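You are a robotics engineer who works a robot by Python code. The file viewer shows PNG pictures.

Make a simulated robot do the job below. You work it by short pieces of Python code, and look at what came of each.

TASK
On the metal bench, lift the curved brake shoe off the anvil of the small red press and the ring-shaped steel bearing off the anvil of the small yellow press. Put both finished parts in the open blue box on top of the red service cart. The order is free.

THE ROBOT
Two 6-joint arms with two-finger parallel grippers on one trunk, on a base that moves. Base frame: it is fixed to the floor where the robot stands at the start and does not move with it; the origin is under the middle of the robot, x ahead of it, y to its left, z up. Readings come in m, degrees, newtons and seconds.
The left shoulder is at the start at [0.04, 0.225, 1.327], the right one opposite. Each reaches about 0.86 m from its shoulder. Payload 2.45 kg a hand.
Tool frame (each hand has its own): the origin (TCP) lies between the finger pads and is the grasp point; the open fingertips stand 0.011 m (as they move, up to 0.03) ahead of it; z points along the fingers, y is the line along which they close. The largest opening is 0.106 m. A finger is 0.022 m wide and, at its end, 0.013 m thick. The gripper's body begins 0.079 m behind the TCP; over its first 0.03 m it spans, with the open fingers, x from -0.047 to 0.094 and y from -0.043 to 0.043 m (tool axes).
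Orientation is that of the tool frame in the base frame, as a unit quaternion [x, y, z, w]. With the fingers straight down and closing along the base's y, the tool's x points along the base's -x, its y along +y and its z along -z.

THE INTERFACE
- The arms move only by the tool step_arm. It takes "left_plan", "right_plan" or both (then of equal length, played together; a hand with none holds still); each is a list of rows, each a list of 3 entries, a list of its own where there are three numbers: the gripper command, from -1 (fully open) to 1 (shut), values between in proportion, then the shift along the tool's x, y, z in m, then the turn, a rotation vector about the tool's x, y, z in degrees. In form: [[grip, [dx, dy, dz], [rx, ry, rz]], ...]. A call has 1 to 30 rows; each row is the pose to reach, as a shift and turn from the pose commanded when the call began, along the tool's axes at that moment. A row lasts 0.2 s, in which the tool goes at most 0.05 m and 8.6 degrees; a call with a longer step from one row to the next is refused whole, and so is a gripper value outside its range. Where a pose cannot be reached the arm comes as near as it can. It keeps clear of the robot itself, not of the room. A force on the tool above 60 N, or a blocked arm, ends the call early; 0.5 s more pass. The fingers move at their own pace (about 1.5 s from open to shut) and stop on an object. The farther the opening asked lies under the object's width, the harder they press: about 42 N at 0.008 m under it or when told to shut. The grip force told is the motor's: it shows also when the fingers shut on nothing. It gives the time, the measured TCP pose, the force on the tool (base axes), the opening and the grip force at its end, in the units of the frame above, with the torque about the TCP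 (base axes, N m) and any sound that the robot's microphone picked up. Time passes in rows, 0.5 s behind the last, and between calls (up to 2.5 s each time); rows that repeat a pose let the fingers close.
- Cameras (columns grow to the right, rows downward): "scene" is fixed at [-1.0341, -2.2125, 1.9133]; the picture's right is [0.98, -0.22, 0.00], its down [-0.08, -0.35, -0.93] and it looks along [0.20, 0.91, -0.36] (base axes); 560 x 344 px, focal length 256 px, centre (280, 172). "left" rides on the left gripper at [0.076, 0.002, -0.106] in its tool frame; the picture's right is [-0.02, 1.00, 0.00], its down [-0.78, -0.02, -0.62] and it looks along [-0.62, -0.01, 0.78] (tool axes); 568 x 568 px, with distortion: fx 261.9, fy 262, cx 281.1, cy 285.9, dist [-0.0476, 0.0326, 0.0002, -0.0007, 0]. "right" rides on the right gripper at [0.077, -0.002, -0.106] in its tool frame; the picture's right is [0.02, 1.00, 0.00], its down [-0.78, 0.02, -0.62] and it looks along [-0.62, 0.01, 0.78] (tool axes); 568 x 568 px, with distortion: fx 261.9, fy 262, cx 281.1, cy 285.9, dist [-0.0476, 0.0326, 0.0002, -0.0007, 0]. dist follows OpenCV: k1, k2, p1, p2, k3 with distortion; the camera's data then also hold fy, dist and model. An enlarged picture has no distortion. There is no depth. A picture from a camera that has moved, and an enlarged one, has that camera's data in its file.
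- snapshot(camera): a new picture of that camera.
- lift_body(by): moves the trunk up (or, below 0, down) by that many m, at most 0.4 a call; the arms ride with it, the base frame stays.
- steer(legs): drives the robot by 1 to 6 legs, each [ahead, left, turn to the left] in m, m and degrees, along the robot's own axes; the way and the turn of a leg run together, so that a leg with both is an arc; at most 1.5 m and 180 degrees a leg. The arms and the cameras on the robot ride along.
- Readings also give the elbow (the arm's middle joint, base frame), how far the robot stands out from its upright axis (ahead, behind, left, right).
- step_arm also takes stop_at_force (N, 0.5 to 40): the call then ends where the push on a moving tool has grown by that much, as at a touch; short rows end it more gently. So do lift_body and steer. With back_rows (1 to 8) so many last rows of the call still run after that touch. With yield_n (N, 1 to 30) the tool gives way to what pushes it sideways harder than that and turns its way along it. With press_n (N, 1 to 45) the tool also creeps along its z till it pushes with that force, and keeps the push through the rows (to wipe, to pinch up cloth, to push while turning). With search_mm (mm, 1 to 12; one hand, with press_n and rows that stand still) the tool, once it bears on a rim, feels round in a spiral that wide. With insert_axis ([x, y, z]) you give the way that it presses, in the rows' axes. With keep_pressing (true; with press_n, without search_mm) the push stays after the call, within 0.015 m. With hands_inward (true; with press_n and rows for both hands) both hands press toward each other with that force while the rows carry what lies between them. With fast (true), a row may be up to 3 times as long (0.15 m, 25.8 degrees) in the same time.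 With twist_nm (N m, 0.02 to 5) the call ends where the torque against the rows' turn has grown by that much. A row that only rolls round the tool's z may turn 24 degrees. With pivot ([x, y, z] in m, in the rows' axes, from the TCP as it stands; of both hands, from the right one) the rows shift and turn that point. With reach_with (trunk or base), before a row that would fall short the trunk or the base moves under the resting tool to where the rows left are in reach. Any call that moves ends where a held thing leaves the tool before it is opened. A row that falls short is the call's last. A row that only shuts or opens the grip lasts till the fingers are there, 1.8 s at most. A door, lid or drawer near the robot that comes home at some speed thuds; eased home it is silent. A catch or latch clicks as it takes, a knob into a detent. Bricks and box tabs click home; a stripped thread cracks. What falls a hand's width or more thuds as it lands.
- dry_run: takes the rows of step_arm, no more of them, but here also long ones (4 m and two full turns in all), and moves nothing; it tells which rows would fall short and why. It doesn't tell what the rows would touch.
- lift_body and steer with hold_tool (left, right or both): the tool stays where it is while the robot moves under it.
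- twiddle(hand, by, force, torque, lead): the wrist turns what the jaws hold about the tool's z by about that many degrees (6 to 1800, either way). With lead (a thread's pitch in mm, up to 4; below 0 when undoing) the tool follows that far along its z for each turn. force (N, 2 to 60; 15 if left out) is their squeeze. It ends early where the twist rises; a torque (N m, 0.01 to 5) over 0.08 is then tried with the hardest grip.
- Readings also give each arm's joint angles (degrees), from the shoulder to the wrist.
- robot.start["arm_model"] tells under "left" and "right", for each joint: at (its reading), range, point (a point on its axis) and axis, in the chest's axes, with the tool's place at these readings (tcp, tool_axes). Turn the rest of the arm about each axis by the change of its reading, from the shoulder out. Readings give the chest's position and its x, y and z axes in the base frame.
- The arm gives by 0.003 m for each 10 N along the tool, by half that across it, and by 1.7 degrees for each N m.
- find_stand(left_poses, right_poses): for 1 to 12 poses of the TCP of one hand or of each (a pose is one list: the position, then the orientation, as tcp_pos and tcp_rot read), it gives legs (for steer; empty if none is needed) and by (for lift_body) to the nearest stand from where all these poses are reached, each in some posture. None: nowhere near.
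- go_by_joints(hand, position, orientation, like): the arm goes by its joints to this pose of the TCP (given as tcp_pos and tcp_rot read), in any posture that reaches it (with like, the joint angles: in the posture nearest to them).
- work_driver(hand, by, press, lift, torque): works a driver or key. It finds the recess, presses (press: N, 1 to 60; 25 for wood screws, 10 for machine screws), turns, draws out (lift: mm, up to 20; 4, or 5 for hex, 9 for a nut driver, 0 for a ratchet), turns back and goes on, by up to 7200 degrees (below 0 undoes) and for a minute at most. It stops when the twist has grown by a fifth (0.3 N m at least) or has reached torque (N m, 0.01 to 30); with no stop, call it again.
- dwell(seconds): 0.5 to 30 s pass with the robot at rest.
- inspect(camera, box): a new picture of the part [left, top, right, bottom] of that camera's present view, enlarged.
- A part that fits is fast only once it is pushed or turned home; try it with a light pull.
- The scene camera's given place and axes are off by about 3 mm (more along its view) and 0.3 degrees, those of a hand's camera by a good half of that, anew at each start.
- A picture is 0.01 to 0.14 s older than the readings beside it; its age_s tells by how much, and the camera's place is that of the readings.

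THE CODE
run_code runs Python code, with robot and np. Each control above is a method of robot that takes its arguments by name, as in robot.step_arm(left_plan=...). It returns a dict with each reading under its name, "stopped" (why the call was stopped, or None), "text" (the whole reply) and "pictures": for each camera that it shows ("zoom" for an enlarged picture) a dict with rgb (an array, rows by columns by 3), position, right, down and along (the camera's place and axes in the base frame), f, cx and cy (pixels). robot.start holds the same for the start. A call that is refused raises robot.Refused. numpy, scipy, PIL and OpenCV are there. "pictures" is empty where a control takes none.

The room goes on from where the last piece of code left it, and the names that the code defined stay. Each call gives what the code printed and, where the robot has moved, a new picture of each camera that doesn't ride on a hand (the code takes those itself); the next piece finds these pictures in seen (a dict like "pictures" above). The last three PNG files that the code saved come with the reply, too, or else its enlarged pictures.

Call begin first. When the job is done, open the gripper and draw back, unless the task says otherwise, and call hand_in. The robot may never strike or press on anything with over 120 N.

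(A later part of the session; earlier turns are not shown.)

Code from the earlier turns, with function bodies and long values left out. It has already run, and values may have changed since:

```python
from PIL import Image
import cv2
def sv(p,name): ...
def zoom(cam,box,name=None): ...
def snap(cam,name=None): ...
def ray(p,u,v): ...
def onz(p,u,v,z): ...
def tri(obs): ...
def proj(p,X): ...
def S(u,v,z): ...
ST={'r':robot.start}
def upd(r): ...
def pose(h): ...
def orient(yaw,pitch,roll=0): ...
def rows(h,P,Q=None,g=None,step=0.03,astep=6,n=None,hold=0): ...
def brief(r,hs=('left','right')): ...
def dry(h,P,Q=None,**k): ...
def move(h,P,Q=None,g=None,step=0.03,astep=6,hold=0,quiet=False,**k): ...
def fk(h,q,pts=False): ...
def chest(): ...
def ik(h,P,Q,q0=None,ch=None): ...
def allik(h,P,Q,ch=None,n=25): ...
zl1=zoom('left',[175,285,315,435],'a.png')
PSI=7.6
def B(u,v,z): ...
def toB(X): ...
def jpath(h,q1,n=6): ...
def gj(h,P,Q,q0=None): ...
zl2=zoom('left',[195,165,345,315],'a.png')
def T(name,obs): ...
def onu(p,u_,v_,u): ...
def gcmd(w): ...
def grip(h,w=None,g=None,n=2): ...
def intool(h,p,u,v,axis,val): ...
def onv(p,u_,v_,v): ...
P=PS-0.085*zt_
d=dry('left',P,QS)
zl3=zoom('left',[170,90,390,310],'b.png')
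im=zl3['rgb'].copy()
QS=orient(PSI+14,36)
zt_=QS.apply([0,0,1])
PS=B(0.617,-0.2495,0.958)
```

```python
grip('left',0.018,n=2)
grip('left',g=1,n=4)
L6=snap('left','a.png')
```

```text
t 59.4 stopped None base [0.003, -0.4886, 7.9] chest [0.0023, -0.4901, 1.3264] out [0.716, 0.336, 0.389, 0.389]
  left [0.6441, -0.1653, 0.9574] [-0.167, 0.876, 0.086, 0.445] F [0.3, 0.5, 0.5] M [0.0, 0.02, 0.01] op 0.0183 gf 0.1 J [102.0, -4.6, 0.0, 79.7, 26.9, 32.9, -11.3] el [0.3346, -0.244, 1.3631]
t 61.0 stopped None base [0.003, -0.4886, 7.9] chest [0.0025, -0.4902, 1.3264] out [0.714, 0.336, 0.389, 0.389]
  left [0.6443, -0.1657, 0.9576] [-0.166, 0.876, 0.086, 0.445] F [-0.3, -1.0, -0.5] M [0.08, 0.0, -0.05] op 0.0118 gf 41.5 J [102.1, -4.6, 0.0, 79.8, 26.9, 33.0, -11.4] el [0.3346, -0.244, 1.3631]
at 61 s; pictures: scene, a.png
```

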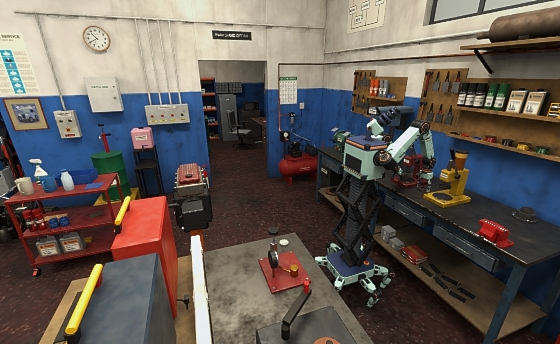

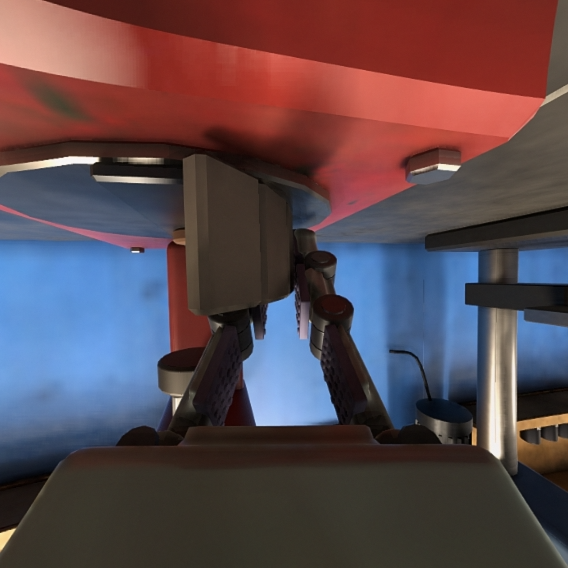

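```python
r=move('left',B(0.609,-0.2495,0.974),QS,step=0.004,stop_at_force=12,hold=3)
print(toB(pose('left')[0]))
L7=snap('left','a.png')
zz=zoom('scene',[385,140,445,195],'c.png')
```

```text
t 62.8 stopped None base [0.003, -0.4886, 7.9] chest [0.003, -0.4898, 1.3264] out [0.708, 0.336, 0.389, 0.389]
  left [0.6381, -0.1666, 0.9714] [-0.167, 0.876, 0.087, 0.445] F [0.1, 0.2, -4.2] M [0.03, 0.14, 0.0] op 0.0118 gf 41.8 J [105.3, -5.0, 0.0, 83.7, 26.5, 33.5, -10.4] el [0.3334, -0.2471, 1.3821]
[ 0.6105 -0.2495  0.9714]
at 63 s; pictures: scene, a.png, c.png
```

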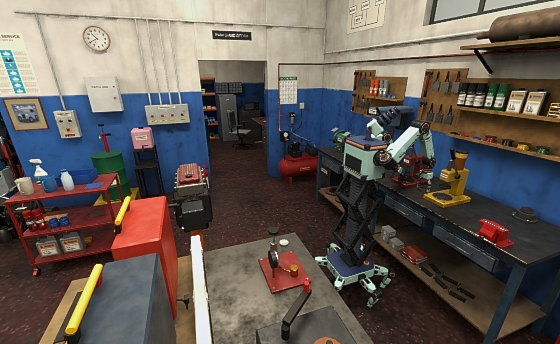

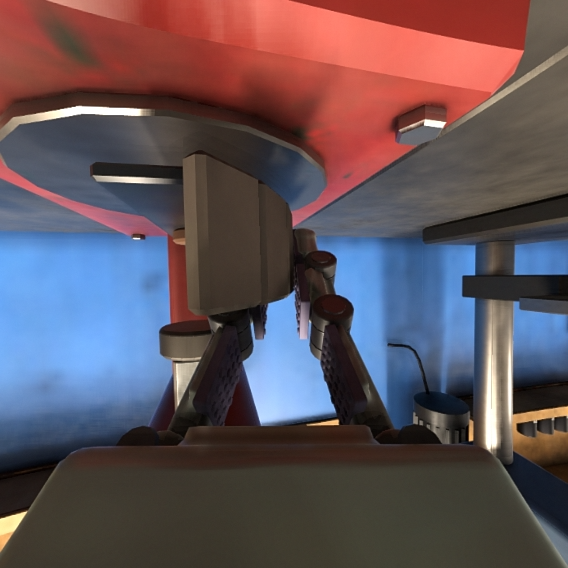

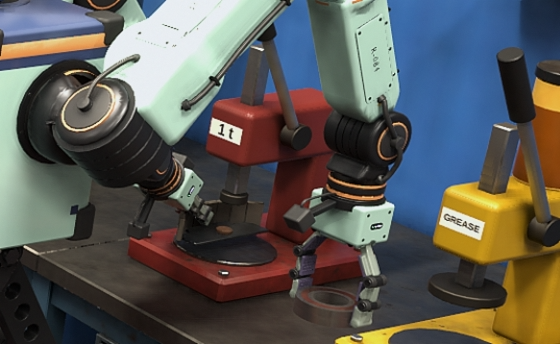

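```python
r=move('left',B(0.55,-0.2495,0.976),QS,step=0.01,stop_at_force=10)
if not r['stopped']: r=move('left',B(0.475,-0.2495,0.978),QS,step=0.012,hold=1)
L8=snap('left','a.png')
for yaw,v in [(14,-0.46),(0,-0.455),(-10,-0.445),(-20,-0.43)]:
    print(yaw,ik('left',B(0.51,v,0.918),orient(PSI+yaw,36)), ik('left',B(0.54,v,0.93),orient(PSI+yaw-14,90),[110,-10,0,80,0,-30,0]))
```

```text
t 65.7 stopped None base [0.003, -0.4886, 7.9] chest [0.0028, -0.4899, 1.3264] out [0.648, 0.336, 0.389, 0.389]
  left [0.578, -0.1753, 0.9791] [-0.168, 0.876, 0.082, 0.446] F [0.3, 0.0, -4.3] M [0.05, 0.14, -0.03] op 0.0118 gf 42.0 J [110.1, -6.0, 0.0, 99.2, 20.9, 43.1, -1.9] el [0.3248, -0.2526, 1.4101]
t 67.6 stopped None base [0.003, -0.4886, 7.9] chest [0.0027, -0.4899, 1.3264] out [0.574, 0.336, 0.389, 0.389]
  left [0.5058, -0.1832, 0.9759] [-0.167, 0.875, 0.087, 0.446] F [-0.1, -0.2, -4.5] M [0.05, 0.1, 0.01] op 0.0118 gf 42.1 J [112.0, -8.0, 0.0, 114.1, 18.7, 55.3, 4.2] el [0.324, -0.2622, 1.4209]
14 (array([ 96.9267, -23.    ,   0.    ,  86.5592,  19.9708,  43.3857,
         9.4289]), 0.07312537088236214) (array([ 92.6373, -20.0126,   0.    ,  38.964 ,   1.1054, -53.4839,
        19.0928]), 1.0191489794150548e-07)
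0 (array([ 98.4437, -23.    ,   0.    ,  90.4171,  10.736 ,  46.8968,
         8.4484]), 0.04301990503910817) (array([ 93.1677, -19.6171,   0.    ,  40.0828,   1.3162, -52.8732,
         4.5525]), 9.554223188900103e-08)
-10 (array([100.0765, -23.    ,   0.    ,  93.1635,   5.8424,  47.9842,
         6.5235]), 0.01730626761822483) (array([ 94.1325, -18.8039,   0.    ,  42.1476,   1.6784, -51.7415,
        -6.5232]), 5.637738739503397e-09)
-20 (array([101.1318, -19.8532,   0.    ,  95.2943,  -3.7026,  48.991 ,
         5.0375]), 8.800628604528024e-10) (array([ 95.3678, -17.5315,   0.    ,  44.8549,   2.0844, -50.2479,
       -18.116 ]), 5.752558655192165e-09)
at 68 s; pictures: scene, a.png
```

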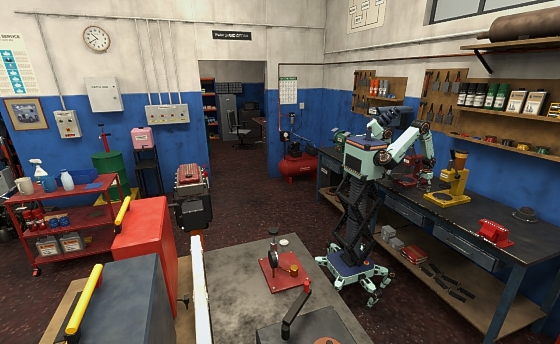

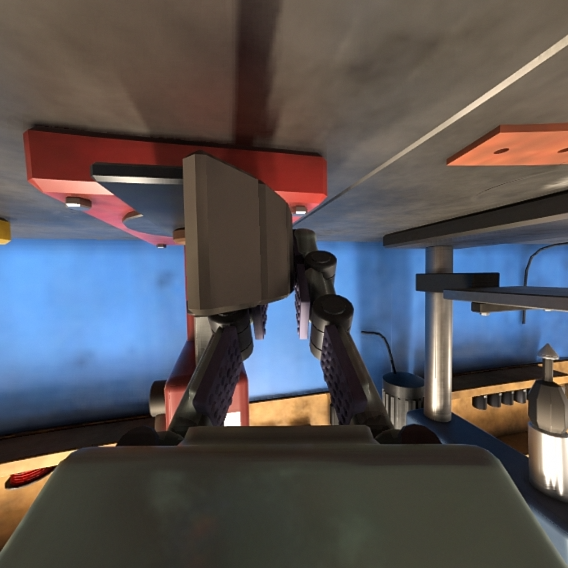

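```python
r=move('left',B(0.44,-0.2495,1.01),QS,step=0.012,hold=1)
r=upd(robot.steer(legs=[[0.0,-0.20,0]])); brief(r)
print(toB(pose('left')[0]),toB(pose('right')[0]),toB(chest()[0]))
L9=snap('left');R13=snap('right')
Image.fromarray(np.hstack([L9['rgb'],R13['rgb']])).save('a.png')
```

```text
t 70.0 stopped None base [0.003, -0.4886, 7.9] chest [0.0033, -0.4895, 1.3264] out [0.535, 0.336, 0.389, 0.389]
  left [0.4671, -0.189, 1.0094] [-0.168, 0.875, 0.082, 0.446] F [0.4, 0.3, -4.0] M [0.08, 0.09, -0.04] op 0.0118 gf 42.0 J [118.6, -10.7, 0.0, 125.4, 17.7, 59.0, 9.1] el [0.3109, -0.2829, 1.4541]
t 74.0 stopped None base [0.0287, -0.6866, 8.1] chest [0.0316, -0.6881, 1.3278] out [0.536, 0.331, 0.389, 0.389]
  left [0.494, -0.3884, 1.0112] [-0.169, 0.875, 0.083, 0.446] F [0.7, -0.2, -4.7] M [0.05, 0.13, 0.01] op 0.0118 gf 42.1 J [118.6, -10.9, 0.0, 125.3, 17.9, 58.9, 9.2] el [0.3388, -0.4797, 1.4532]
  right [0.4917, -0.8531, 1.0614] [-0.064, 0.998, -0.002, -0.003] F [0.4, -1.0, -3.6] M [0.03, -0.01, -0.02] op 0.0801 gf 41.7 J [139.0, 0.2, 0.0, 114.3, -0.8, -24.9, 1.1] el [0.3348, -0.8748, 1.5506]
[ 0.4383 -0.4503  1.0112] [ 0.3746 -0.9106  1.0614] [-0.0597 -0.6862  1.3278]
at 74 s; pictures: scene, a.png
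```

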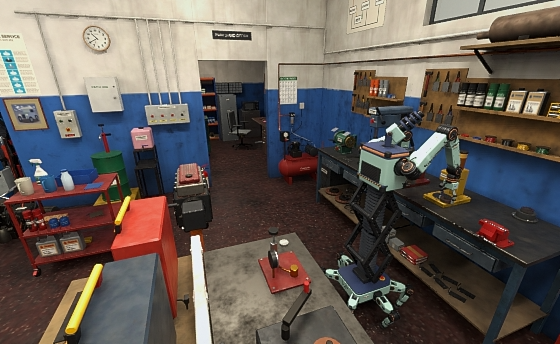

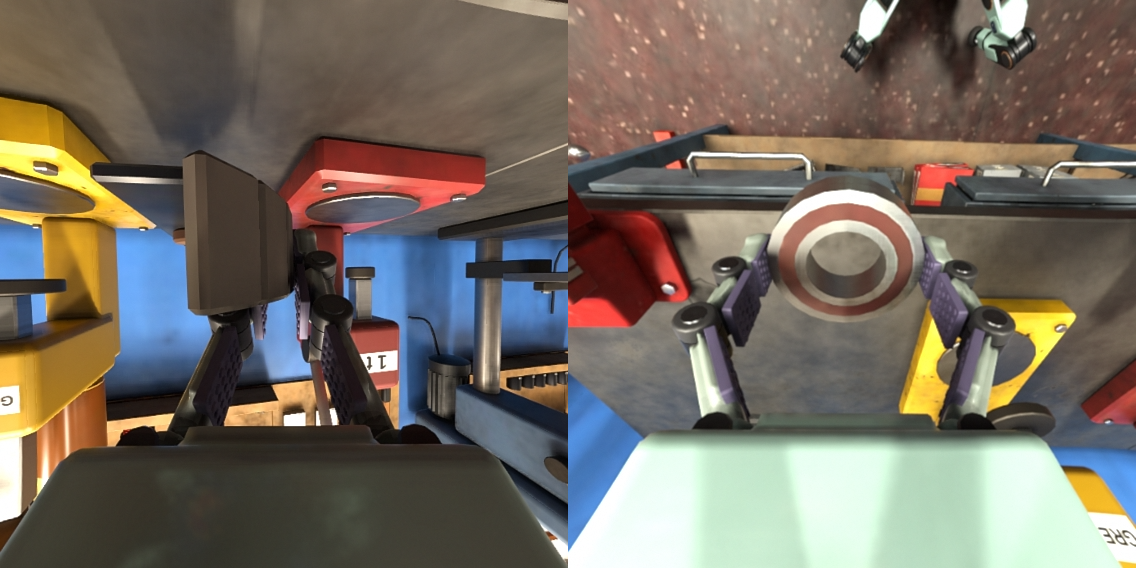

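```python
r=move('left',B(0.503,-0.466,0.94),QS,step=0.012)
r=move('left',B(0.503,-0.466,0.908),QS,step=0.002,stop_at_force=3.5)
print(toB(pose('left')[0]))
r=upd(robot.dwell(seconds=0.6)); brief(r,('left',))
L10=snap('left','a.png')
```

```text
t 77.0 stopped None base [0.0287, -0.687, 8.1] chest [0.0296, -0.6887, 1.326] out [0.601, 0.331, 0.388, 0.389]
  left [0.5618, -0.3941, 0.9398] [-0.167, 0.875, 0.084, 0.446] F [-0.5, -1.2, -3.8] M [0.04, 0.1, -0.02] op 0.0118 gf 42.0 J [105.2, -9.6, 0.0, 103.4, 21.6, 51.6, 2.3] el [0.3599, -0.4706, 1.3798]
t 80.9 stopped stopped in row 16 (left hand): the force on the tool changed by as much as was asked; the commanded pose now lies on the row's line, as far along as the tool got base [0.0287, -0.687, 8.1] chest [0.0308, -0.6893, 1.3279] out [0.599, 0.331, 0.389, 0.389]
  left [0.5587, -0.3945, 0.9113] [-0.167, 0.876, 0.084, 0.445] F [-0.1, 0.0, -3.0] M [0.08, 0.11, 0.01] op 0.0118 gf 41.8 J [100.2, -9.0, 0.0, 99.8, 21.5, 53.1, 1.8] el [0.3639, -0.4667, 1.3541]
[ 0.5016 -0.4649  0.9113]
t 81.5 stopped None base [0.0287, -0.687, 8.1] chest [0.0305, -0.6891, 1.3279] out [0.599, 0.331, 0.389, 0.389]
  left [0.5586, -0.3941, 0.9113] [-0.167, 0.876, 0.085, 0.445] F [-0.9, -0.1, -2.3] M [0.06, 0.12, 0.03] op 0.0118 gf 41.9 J [100.2, -9.0, 0.0, 99.7, 21.6, 53.0, 1.7] el [0.3639, -0.4667, 1.3541]
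at 82 s; pictures: scene, a.png
```

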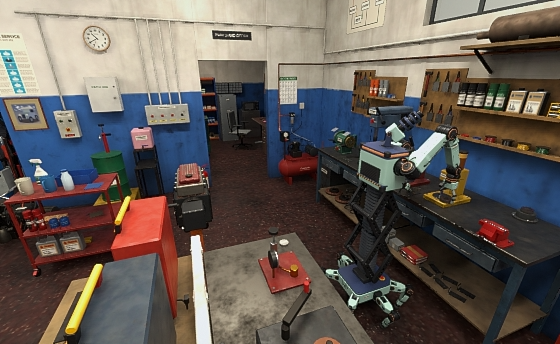

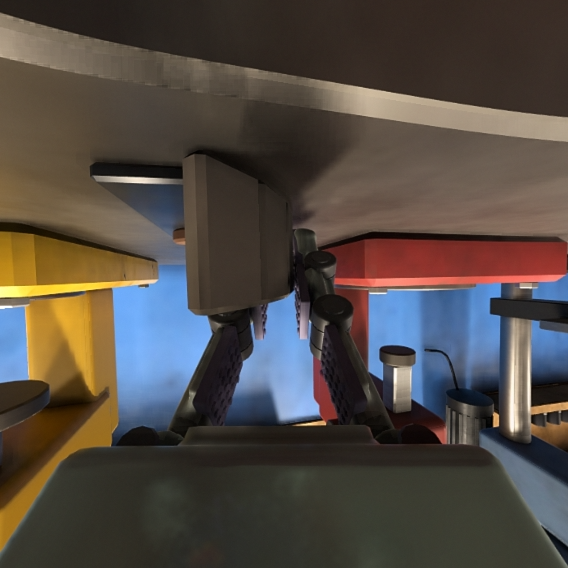

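```python
grip('left',0.036,n=3)
p=pose('left')[0]
r=move('left',p-0.05*zt_+np.array([0,0,0.012]),QS,step=0.008)
r=move('left',B(0.48,-0.466,1.03),orient(PSI+5,45),step=0.02)
L11=snap('left','a.png')
q,e=ik('left',B(0.53,-0.462,1.0),orient(PSI,90),[120,0,0,80,0,-40,0]); print(q,e); jpath('left',q)
```

```text
t 82.7 stopped None base [0.0287, -0.687, 8.1] chest [0.0292, -0.6884, 1.3264] out [0.601, 0.331, 0.389, 0.389]
  left [0.5584, -0.3943, 0.9113] [-0.167, 0.876, 0.085, 0.445] F [-0.3, 0.3, -0.5] M [0.0, 0.01, 0.0] op 0.0359 gf 0.1 J [100.2, -9.0, 0.0, 99.8, 21.5, 53.0, 1.7] el [0.3639, -0.4667, 1.3541]
t 85.5 stopped None base [0.0287, -0.687, 8.1] chest [0.0291, -0.6886, 1.3264] out [0.562, 0.331, 0.389, 0.389]
  left [0.5216, -0.4098, 0.9537] [-0.167, 0.876, 0.085, 0.445] F [-0.3, 0.7, -0.3] M [0.01, -0.02, 0.01] op 0.0359 gf 0.0 J [108.1, -14.4, 0.0, 112.8, 22.9, 56.8, 7.6] el [0.3541, -0.5001, 1.3961]
t 86.9 stopped None base [0.0287, -0.687, 8.1] chest [0.0294, -0.6886, 1.3264] out [0.574, 0.331, 0.389, 0.389]
  left [0.5379, -0.4014, 1.0276] [-0.102, 0.918, 0.046, 0.382] F [-0.1, -0.5, 0.0] M [0.04, 0.0, -0.01] op 0.0359 gf 0.0 J [125.5, -6.8, 0.0, 118.5, 7.6, 37.9, 3.9] el [0.3204, -0.4591, 1.4904]
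[112.3466  -0.4202   0.      68.2208   0.2482 -44.1067  -0.0715] 7.33469918498984e-09
  tcp [ 0.4797 -0.4691  1.0282] wrist [ 0.3263 -0.4833  1.181 ] z [ 0.7069  0.0656 -0.7043]
  tcp [ 0.5005 -0.4757  1.004 ] wrist [ 0.3731 -0.4837  1.1794] z [ 0.5872  0.0371 -0.8086]
  tcp [ 0.5159 -0.4789  0.9892] wrist [ 0.4175 -0.4819  1.1826] z [ 0.4532  0.0139 -0.8913]
  tcp [ 0.5258 -0.4779  0.9837] wrist [ 0.4589 -0.4777  1.1901] z [ 0.3082 -0.0005 -0.9513]
  tcp [ 0.5305 -0.4721  0.9874] wrist [ 0.4967 -0.471   1.2017] z [ 0.156  -0.0048 -0.9878]
  tcp [ 0.53  -0.462  1.   ] wrist [ 0.53   -0.4619  1.217 ] z [ 0.  0. -1.]
at 87 s; pictures: scene, a.png
```

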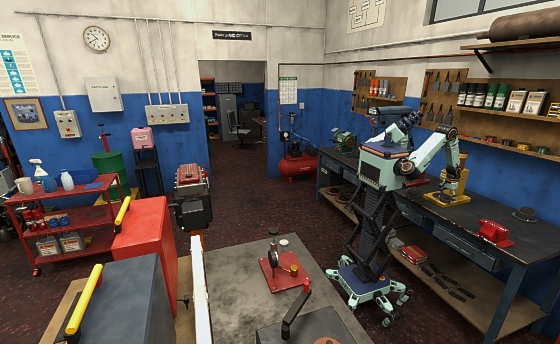

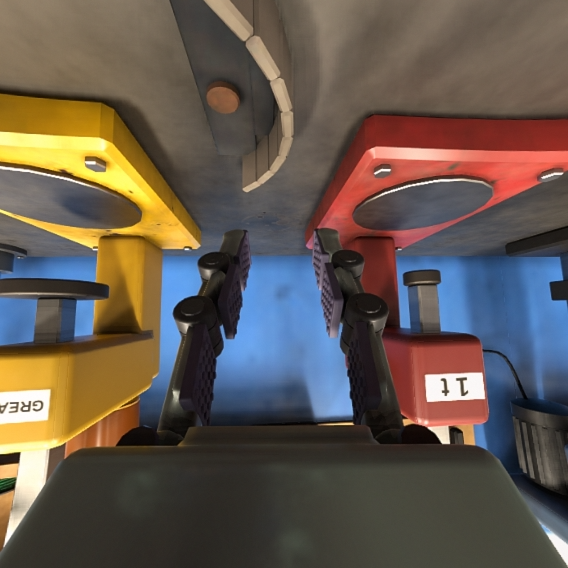

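```python
gj('left',B(0.53,-0.462,0.995),orient(PSI,90),[120,0,0,80,0,-40,0])
L12=snap('left','a.png')
zl12=zoom('left',[170,80,390,300],'b.png')
print(toB(pose('left')[0]))
```

```text
t 89.7 stopped None base [0.0287, -0.687, 8.1] chest [0.0295, -0.6883, 1.3264] out [0.64, 0.331, 0.389, 0.389]
  left [0.586, -0.3879, 0.995] [-0.065, 0.998, 0.0, 0.002] F [0.1, 0.7, 0.5] M [-0.01, 0.0, 0.03] op 0.0359 gf 0.0 J [111.6, -0.4, 0.0, 67.9, 0.2, -43.5, -0.1] el [0.3482, -0.4193, 1.4184]
[ 0.5296 -0.462   0.995 ]
at 90 s; pictures: scene, a.png, b.png
```

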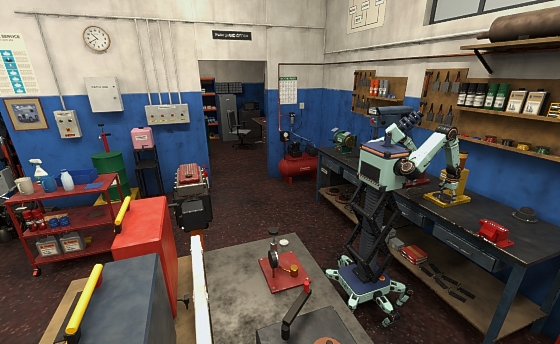

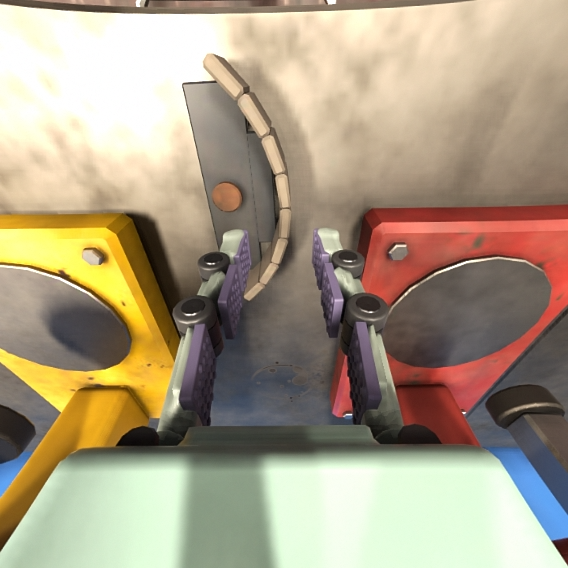

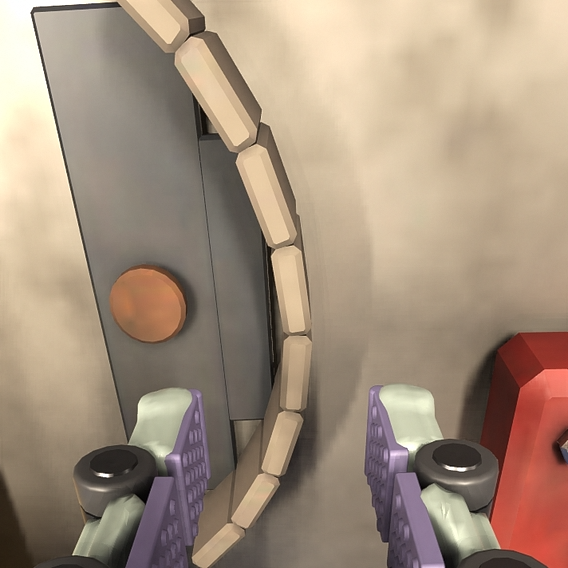

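```python
pts=np.array([toB(onz(zl12,*uv,0.918)) for uv in [(184,48),(243,150),(283,247),(297,335),(293,410),(272,474),(238,528)]]); print(pts)
yaw=np.degrees(np.arctan2(pts[5,1]-pts[1,1],pts[5,0]-pts[1,0])); print(yaw)
c=pts[3]; Q=orient(PSI+yaw,90)
r=move('left',B(c[0],c[1]-0.0005,0.96),Q,step=0.012)
r=move('left',B(c[0],c[1]-0.0005,0.923),Q,step=0.005,stop_at_force=4)
print(toB(pose('left')[0]))
L13=snap('left','b.png')
if not r['stopped']:
    grip('left',0.018,n=2); grip('left',g=1,n=4)
L14=snap('left','a.png')
```

```text
[[ 0.462  -0.4837  0.918 ]
 [ 0.4822 -0.4718  0.918 ]
 [ 0.5046 -0.4628  0.918 ]
 [ 0.5285 -0.4594  0.918 ]
 [ 0.5522 -0.4609  0.918 ]
 [ 0.5754 -0.4682  0.918 ]
 [ 0.5977 -0.4809  0.918 ]]
2.2257977666238067
t 90.9 stopped None base [0.0287, -0.687, 8.1] chest [0.029, -0.6885, 1.3264] out [0.64, 0.331, 0.389, 0.389]
  left [0.5856, -0.3878, 0.96] [-0.088, 0.996, 0.002, -0.003] F [-0.5, 0.3, 0.4] M [0.02, -0.04, 0.02] op 0.0359 gf 0.1 J [106.8, -0.3, 0.0, 64.8, -0.1, -42.3, 2.6] el [0.3554, -0.4163, 1.3933]
t 93.1 stopped None base [0.0287, -0.687, 8.1] chest [0.0295, -0.6881, 1.3264] out [0.639, 0.331, 0.389, 0.389]
  left [0.585, -0.384, 0.9236] [-0.084, 0.996, -0.001, 0.001] F [0.1, 0.6, 0.7] M [-0.01, 0.03, -0.01] op 0.0359 gf 0.1 J [101.3, 0.0, 0.0, 61.1, 0.0, -40.1, 1.7] el [0.3575, -0.417, 1.3628]
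[ 0.5291 -0.458   0.9236]
t 93.8 stopped None base [0.0287, -0.687, 8.1] chest [0.0296, -0.6883, 1.3264] out [0.639, 0.331, 0.389, 0.389]
  left [0.5854, -0.3842, 0.9233] [-0.084, 0.996, -0.001, 0.001] F [-1.0, 0.9, -0.4] M [0.01, -0.01, 0.0] op 0.018 gf 0.6 J [101.3, 0.0, 0.0, 61.0, 0.0, -40.2, 1.7] el [0.3575, -0.417, 1.3628]
t 95.4 stopped None base [0.0287, -0.687, 8.1] chest [0.0294, -0.6883, 1.3264] out [0.638, 0.331, 0.389, 0.389]
  left [0.5845, -0.3841, 0.924] [-0.083, 0.997, -0.001, 0.001] F [-0.3, 0.0, 0.3] M [0.02, -0.03, -0.06] op 0.0092 gf 42.0 J [101.5, 0.0, 0.0, 61.3, 0.1, -40.1, 1.5] el [0.3608, -0.4166, 1.3595]
at 95 s; pictures: scene, b.png, a.png
```

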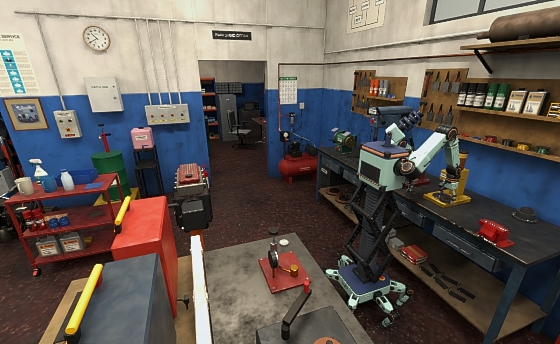

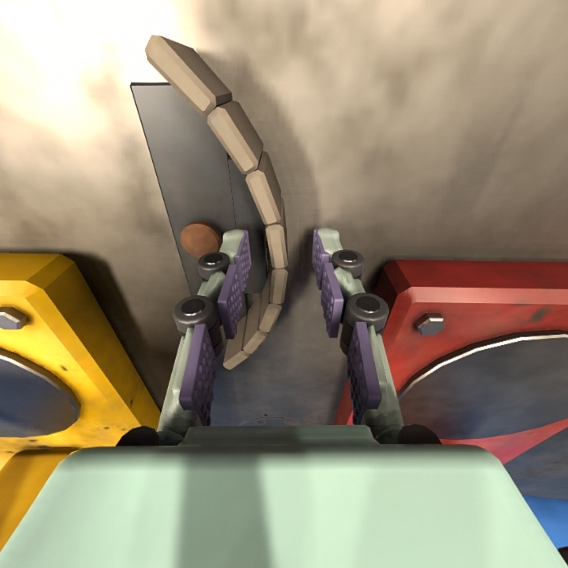

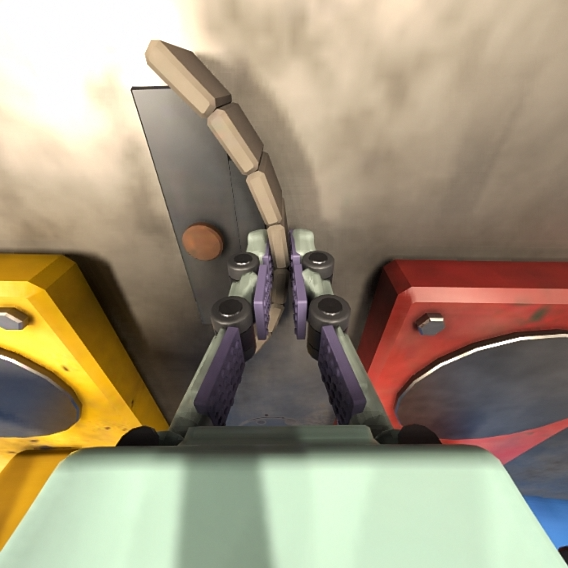

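```python
r=move('left',B(0.52,-0.459,0.975),Q,step=0.008,hold=2)
L15=snap('left')
r=move('left',B(0.34,-0.46,1.12),orient(PSI,90),step=0.02,hold=2)
r=move('right',B(0.34,-0.911,1.12),orient(PSI,90),step=0.02,hold=2)
L16=snap('left');R14=snap('right')
Image.fromarray(np.hstack([L15['rgb'],L16['rgb'],R14['rgb']])).save('a.png')
zz=zoom('scene',[150,140,260,260],'b.png')
```

```text
t 97.6 stopped None base [0.0287, -0.687, 8.1] chest [0.0298, -0.6898, 1.3268] out [0.63, 0.33, 0.389, 0.389]
  left [0.5759, -0.3866, 0.9727] [-0.088, 0.996, -0.002, -0.001] F [-0.4, -0.1, -3.2] M [0.1, -0.01, 0.01] op 0.0092 gf 41.8 J [110.4, 0.0, 0.0, 70.1, 0.2, -40.3, 2.0] el [0.3485, -0.4154, 1.4111]
t 101.0 stopped None base [0.0287, -0.687, 8.1] chest [0.0297, -0.6898, 1.3268] out [0.482, 0.33, 0.389, 0.389]
  left [0.3991, -0.4101, 1.1193] [-0.066, 0.998, 0.0, 0.0] F [-0.4, -0.3, -3.9] M [0.07, 0.02, -0.02] op 0.0092 gf 42.1 J [151.1, 0.0, 0.0, 121.8, 0.0, -29.4, -0.4] el [0.2182, -0.4342, 1.5971]
t 102.4 stopped None base [0.0287, -0.687, 8.1] chest [0.0293, -0.6898, 1.3268] out [0.451, 0.33, 0.389, 0.389]
  right [0.4552, -0.8581, 1.1197] [-0.064, 0.998, -0.002, -0.002] F [-0.1, -0.5, -3.7] M [0.0, -0.03, -0.02] op 0.0801 gf 41.9 J [151.6, 0.2, 0.0, 122.8, -0.8, -29.0, 1.1] el [0.279, -0.883, 1.5985]
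at 102 s; pictures: scene, a.png, b.png
```

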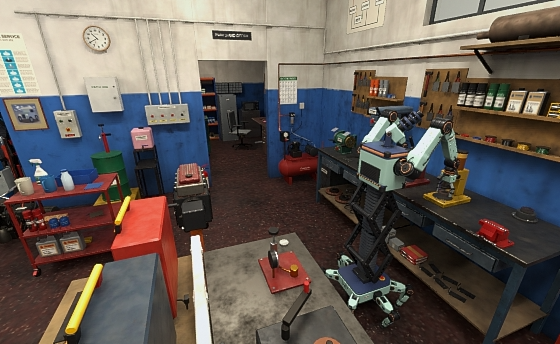

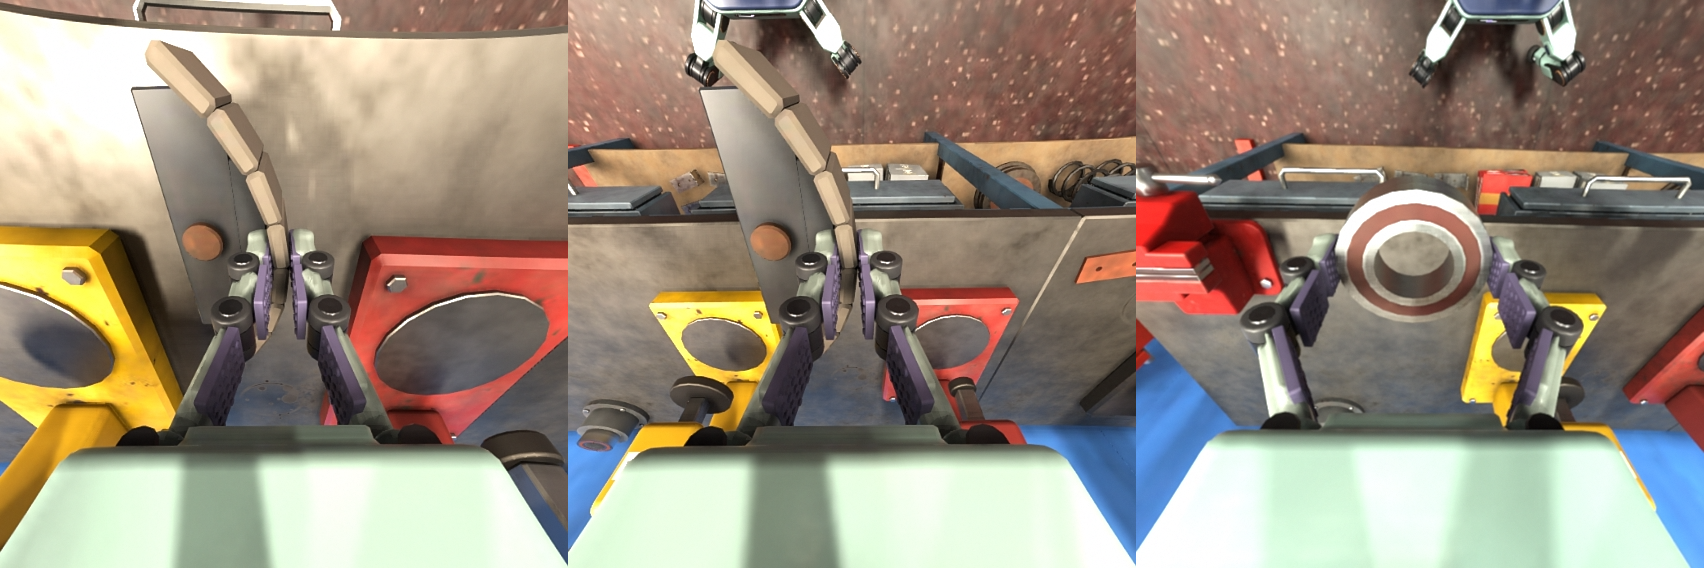

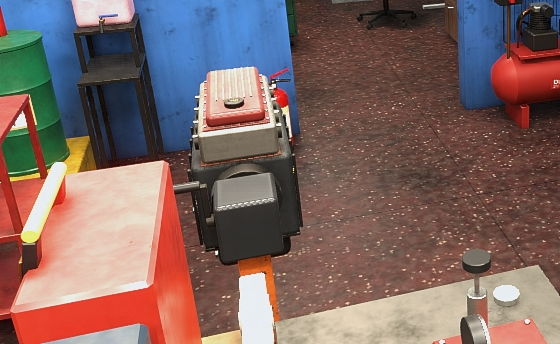

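```python
r=upd(robot.steer(legs=[[-0.08,0.0,0],[0,0.7,0],[-0.2,0.3,0]])); brief(r)
if not r['stopped']:
    r=upd(robot.steer(legs=[[0,0,90]])); brief(r)
L17=snap('left');R15=snap('right')
Image.fromarray(np.hstack([L17['rgb'],R15['rgb']])).save('a.png')
```

```text
t 118.0 stopped None base [-0.3844, 0.2829, 7.8] chest [-0.3785, 0.2821, 1.3274] out [0.453, 0.338, 0.389, 0.39]
  left [-0.0077, 0.5568, 1.1204] [-0.064, 0.998, 0.002, -0.001] F [0.3, -0.2, -3.5] M [0.1, 0.05, 0.0] op 0.0092 gf 42.8 J [151.2, -0.1, 0.0, 121.8, 0.1, -29.4, -0.5] el [-0.1904, 0.5343, 1.5977]
  right [0.0469, 0.109, 1.118] [-0.067, 0.998, 0.001, 0.001] F [-0.8, -0.5, -3.1] M [-0.01, 0.03, -0.02] op 0.0801 gf 42.4 J [151.7, 0.5, 0.0, 123.0, -0.9, -28.5, 0.5] el [-0.1322, 0.0827, 1.5982]
t 129.2 stopped None base [-0.381, 0.2819, 98.2] chest [-0.3803, 0.2849, 1.3262] out [0.453, 0.341, 0.39, 0.389]
  left [-0.6605, 0.6522, 1.1185] [0.754, -0.657, 0.0, 0.001] F [0.0, -0.1, -3.0] M [-0.03, 0.04, -0.03] op 0.0092 gf 41.3 J [151.2, -0.2, 0.0, 121.7, 0.2, -29.4, -0.5] el [-0.6355, 0.4725, 1.5945]
  right [-0.2126, 0.711, 1.1182] [0.756, -0.655, 0.0, 0.001] F [0.1, 0.9, -3.3] M [-0.01, 0.0, -0.01] op 0.0801 gf 42.6 J [151.7, 0.6, 0.0, 123.0, -0.9, -28.5, 0.5] el [-0.1877, 0.5331, 1.5977]
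at 129 s; pictures: scene, a.png
```

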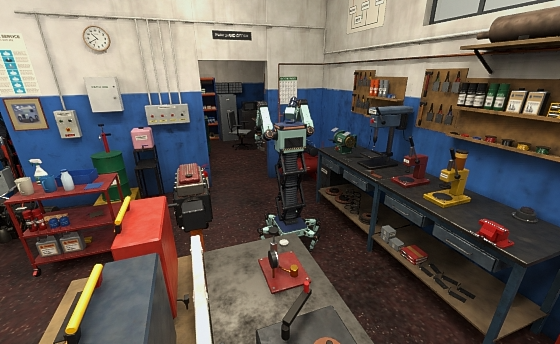

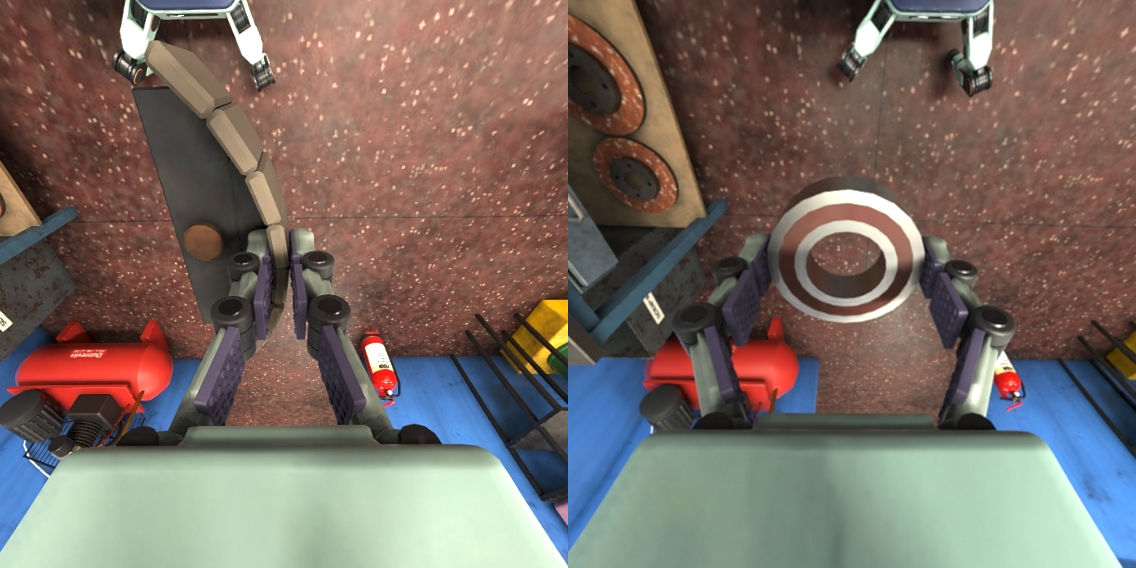

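```python
r=upd(robot.steer(legs=[[0.6,0,0],[0,0,89.4]])); brief(r)
L18=snap('left');R16=snap('right')
Image.fromarray(np.hstack([L18['rgb'],R16['rgb']])).save('a.png')
```

```text
t 148.2 stopped None base [-0.4641, 0.8669, -169.1] chest [-0.4638, 0.864, 1.3269] out [0.449, 0.354, 0.386, 0.389]
  left [-0.8167, 0.5654, 1.1222] [0.996, 0.092, -0.001, 0.0] F [0.9, 0.3, -4.2] M [-0.11, 0.01, 0.02] op 0.0092 gf 41.8 J [151.2, -0.2, 0.0, 121.8, 0.2, -29.4, -0.5] el [-0.6419, 0.6027, 1.5981]
  right [-0.8975, 1.0088, 1.1192] [0.995, 0.097, -0.002, 0.0] F [0.0, 0.4, -2.9] M [0.0, 0.02, -0.01] op 0.0801 gf 41.9 J [151.7, 0.5, 0.0, 123.1, -0.9, -28.4, 0.5] el [-0.7239, 1.0456, 1.6014]
at 148 s; pictures: scene, a.png
```

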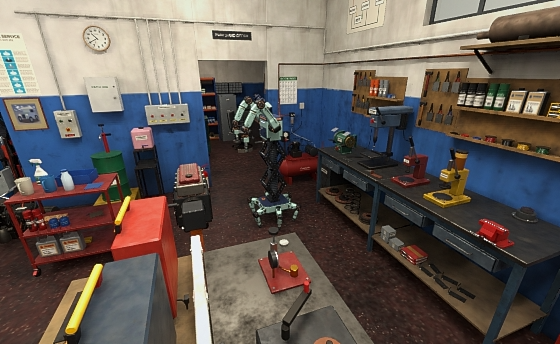

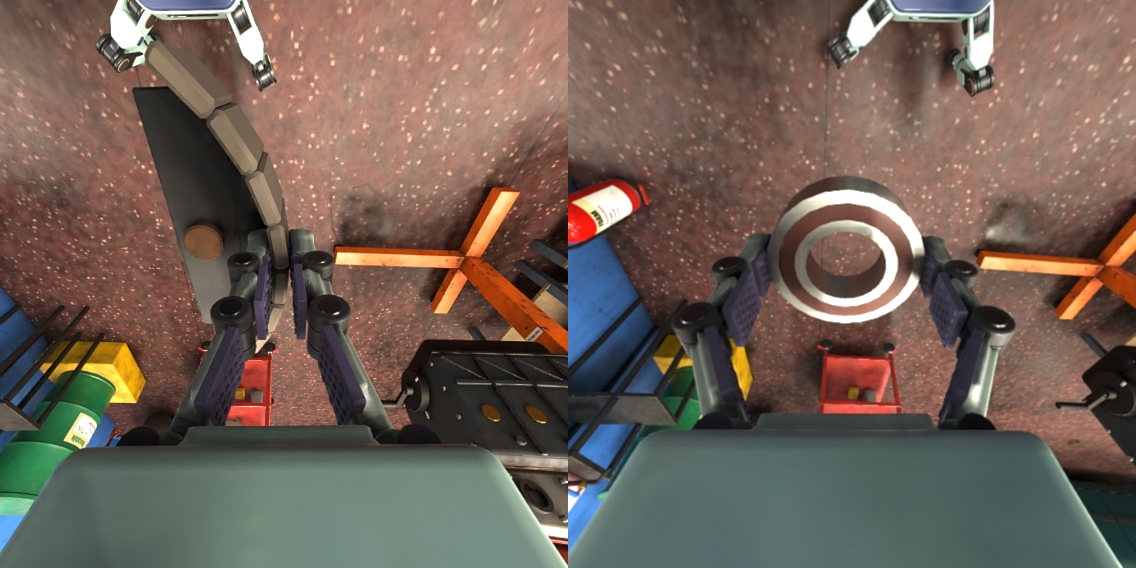

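```python
print('me',toB(chest()[0]))
print('stand tip',toB(onz(L18,336,256,0.06)),toB(onz(R16,411,260,0.06)),'cross',toB(onz(L18,505,189,0.06)),toB(onz(L18,440,312,0.06)))
T('crank',[(L18,383,404),(R16,489,406)])
T('eng corner',[(L18,424,341),(R16,548,348)])
print('cart wheels',toB(onz(R16,256,345,0.03)),toB(onz(R16,322,349,0.03)))
print('exting',toB(onz(R16,75,192,0.0)))
print('rack',toB(onz(R16,116,301,0)),toB(onz(L18,88,306,0)),toB(onz(L18,104,333,0)),toB(onz(L18,61,307,0)))
print('pallet',toB(onz(L18,127,343,0)),toB(onz(L18,145,383,0)),toB(onz(R16,183,375,0)))
def head(): return ST['r']['robot x, y, heading'][2]
p,q=pose('right')
fw=np.array([np.cos(np.radians(head())),np.sin(np.radians(head())),0])
P=p+0.09*fw+np.array([0,0,0.08])
d=dry('right',P,orient(head(),66))
if 'every row' in d['text']: move('right',P,orient(head(),66),step=0.02,astep=4)
R17=snap('right','a.png')
```

```text
me [-0.3455  0.9178  1.3269]
stand tip [-1.3824  0.3602  0.06  ] [-1.3788  0.3736  0.06  ] cross [-1.0083 -0.3425  0.06  ] [-1.7728 -0.3658  0.06  ]
crank [-1.5709  0.2713  0.7571] [0.0034, 0.0034]
eng corner [-1.3005  0.1921  0.6894] [0.0009, 0.0009]
cart wheels [-2.1896  1.1846  0.03  ] [-2.1976  0.7048  0.03  ]
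exting [-1.171   2.0613  0.    ]
rack [-1.8658  2.0855  0.    ] [-1.8417  1.8877  0.    ] [-2.104   1.8875  0.    ] [-1.8558  2.068   0.    ]
pallet [-2.21    1.7597  0.    ] [-2.7507  1.7886  0.    ] [-2.6738  1.7866  0.    ]
every row is in reach
t 150.2 stopped None base [-0.4641, 0.8669, -169.1] chest [-0.4645, 0.864, 1.327] out [0.509, 0.354, 0.386, 0.389]
  right [-0.9902, 0.994, 1.2012] [0.974, 0.092, -0.207, 0.019] F [0.5, -0.3, -3.1] M [-0.02, 0.03, -0.01] op 0.0801 gf 41.7 J [160.1, 0.7, 0.0, 120.6, -2.5, -15.6, 2.0] el [-0.6833, 1.0537, 1.6218]
at 150 s; pictures: scene, a.png
```

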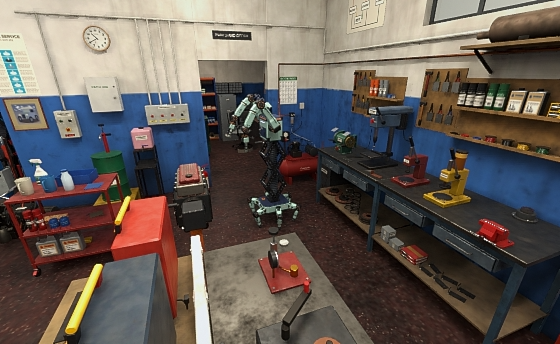

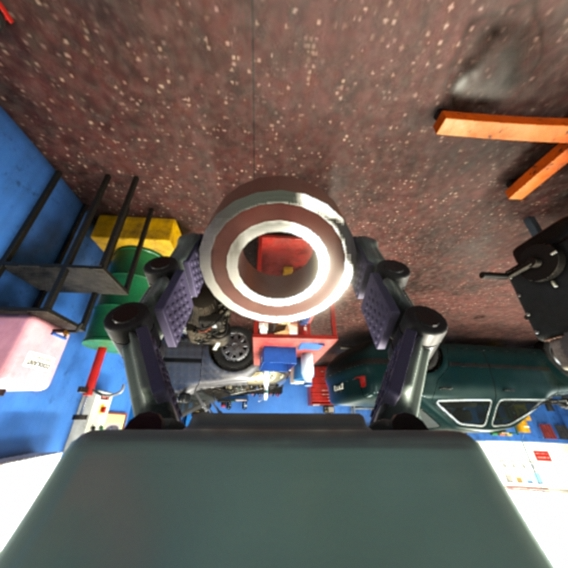

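```python
zr17=zoom('right',[245,315,345,415],'a.png')
zb=zoom('scene',[10,150,125,220],'b.png')
```

```text
at 150 s; pictures: a.png, b.png
```

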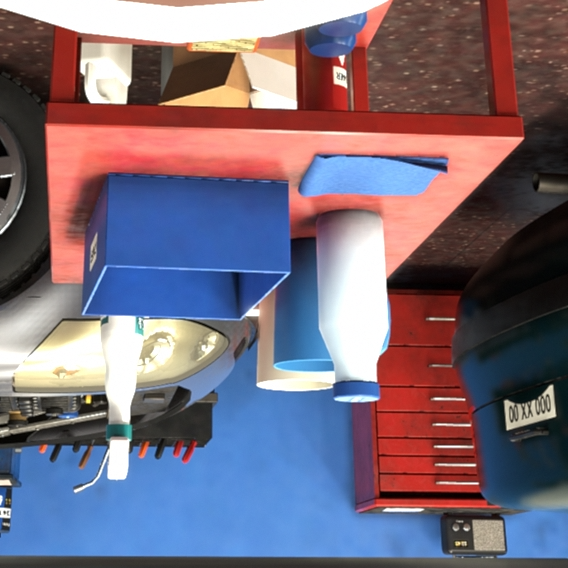

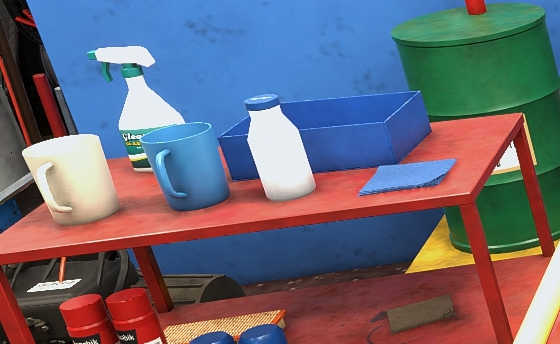

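```python
T('box top near N',[(zr17,105,265),(zb,420,91)])
T('box top near S',[(zr17,290,273),(zb,384,122)])
T('box top far S',[(zr17,241,318),(zb,219,137)])
T('box bot near N',[(zr17,108,175),(zb,431,130)])
T('cart near N',[(zr17,47,123),(zb,523,114)])
T('cart near S',[(zr17,524,137),(zb,470,194)])
T('bottle',[(zr17,357,400),(zb,262,98)])
T('spray',[(zr17,119,478),(zb,135,47)])
print(toB(onz(zr17,83,313,0.95)))
```

```text
box top near N [-2.3082  1.1116  0.9442] [0.0104, 0.0104]
box top near S [-2.3251  0.9146  0.9446] [0.0098, 0.0098]
box top far S [-2.6188  0.9386  0.943 ] [0.0098, 0.0098]
box bot near N [-2.3086  1.1124  0.8491] [0.0106, 0.0106]
cart near N [-2.1383  1.1745  0.8432] [0.0115, 0.0115]
cart near S [-2.1447  0.7004  0.8416] [0.0094, 0.0094]
bottle [-2.4794  0.8207  1.0523] [0.0097, 0.0097]
spray [-2.7652  1.0791  1.1142] [0.0134, 0.0134]
[-2.6274  1.1368  0.95  ]
at 150 s; pictures: none, as the robot has not moved
```

```python
def base():
    x,y,h=ST['r']['robot x, y, heading']; return toB([x,y,0])[:2],(h-PSI)%360
def leg_to(u,v):
    (bu,bv),h=base(); a=np.radians(h); du,dv=u-bu,v-bv
    return [float(du*np.cos(a)+dv*np.sin(a)),float(-du*np.sin(a)+dv*np.cos(a)),0]
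def turn_to(hh):
    return [0,0,float((hh-base()[1]+180)%360-180)]
X=T('knee',[(L18,264,72),(R16,411,80)]); print(X[:2]-np.array(ST['r']['robot x, y, heading'][:2]))
p,q=pose('right')
move('right',p-0.07*fw-np.array([0,0,0.05]),orient(head(),90),step=0.02,astep=4)
r=upd(robot.steer(legs=[leg_to(-1.55,1.02)])); brief(r); print(base())
L19=snap('left');R19=snap('right')
Image.fromarray(np.hstack([L19['rgb'],R19['rgb']])).save('a.png')
```

```text
knee [-0.6444  0.7224  0.2001] [0.0039, 0.0039]
[-0.2702 -0.236 ]
t 152.1 stopped None base [-0.4641, 0.8669, -169.1] chest [-0.4669, 0.8634, 1.3269] out [0.466, 0.354, 0.386, 0.389]
  right [-0.9197, 1.0049, 1.1508] [0.996, 0.094, 0.002, 0.0] F [-0.1, 0.8, -3.2] M [0.02, 0.0, -0.01] op 0.0801 gf 42.5 J [153.9, 0.0, 0.0, 118.2, -0.1, -35.9, 0.2] el [-0.7152, 1.0434, 1.6071]
t 168.4 stopped None base [-1.6755, 0.7976, -169.5] chest [-1.6796, 0.7959, 1.3259] out [0.466, 0.337, 0.389, 0.39]
  left [-2.0362, 0.5028, 1.1186] [0.996, 0.088, 0.001, 0.0] F [-0.7, -0.5, -4.2] M [-0.08, -0.06, -0.02] op 0.0092 gf 42.7 J [151.2, -0.1, 0.0, 121.8, 0.1, -29.4, -0.4] el [-1.8553, 0.5379, 1.5933]
  right [-2.1313, 0.943, 1.1482] [0.996, 0.09, 0.001, -0.001] F [0.6, 0.1, -4.2] M [0.04, -0.03, 0.01] op 0.0801 gf 42.0 J [153.9, 0.1, 0.0, 118.2, -0.2, -35.8, 0.3] el [-1.9249, 0.9802, 1.6048]
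(array([-1.5553,  1.0122]), 182.9)
at 168 s; pictures: scene, a.png
```

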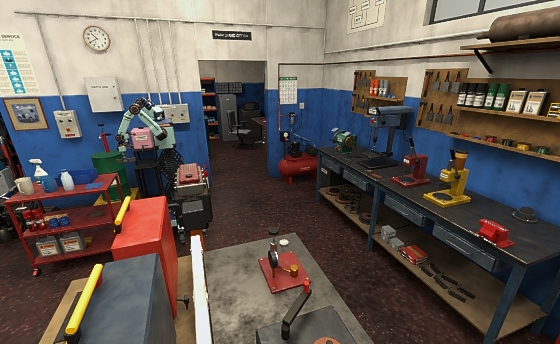

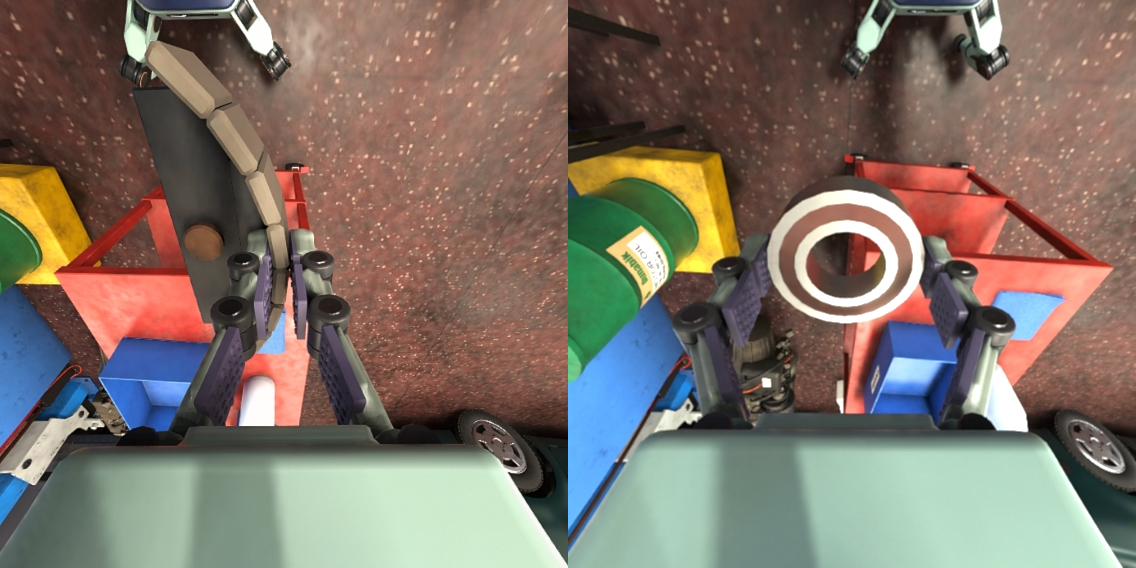

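```python
T('top near N',[(L19,99,377),(R19,327,357)])
T('bot near N',[(L19,124,338),(R19,321,322)])
print('cart',toB(onz(L19,56,273,0.845)),toB(onz(R19,545,268,0.845)))
print('wheel',toB(onz(R19,284,156,0.05)),toB(onz(R19,392,164,0.05)))
print('pallet',toB(onz(R19,152,153,0.15)),toB(onz(L19,55,166,0.15)))
print('rack',toB(onz(R19,92,41,0)),toB(onz(R19,117,128,0)))
P=B(-2.17,1.12,1.16);Q=orient(PSI+180,80)
d=dry('right',P,Q)
if 'every row' in d['text']: move('right',P,Q,step=0.02,astep=4)
R20=snap('right','a.png')
```

```text
top near N [-2.3206  1.1058  0.9512] [0.0004, 0.0004]
bot near N [-2.3244  1.1054  0.8541] [0.0008, 0.0008]
cart [-2.1562  1.1741  0.845 ] [-2.1588  0.6938  0.845 ]
wheel [-2.162   1.1922  0.05  ] [-2.1597  0.722   0.05  ]
pallet [-2.1626  1.7075  0.15  ] [-2.1509  1.6455  0.15  ]
rack [-1.8521  1.8922  0.    ] [-2.1091  1.8971  0.    ]
every row is in reach
t 171.3 stopped None base [-1.6756, 0.7976, -169.5] chest [-1.6793, 0.7987, 1.3263] out [0.637, 0.337, 0.389, 0.39]
  right [-2.298, 0.8235, 1.1617] [0.994, 0.065, -0.084, 0.006] F [0.0, 0.0, -3.8] M [0.05, 0.01, 0.03] op 0.0801 gf 41.7 J [134.0, -12.2, 0.0, 77.3, 8.7, -46.6, 7.2] el [-1.9928, 0.8999, 1.5288]
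at 171 s; pictures: scene, a.png
```

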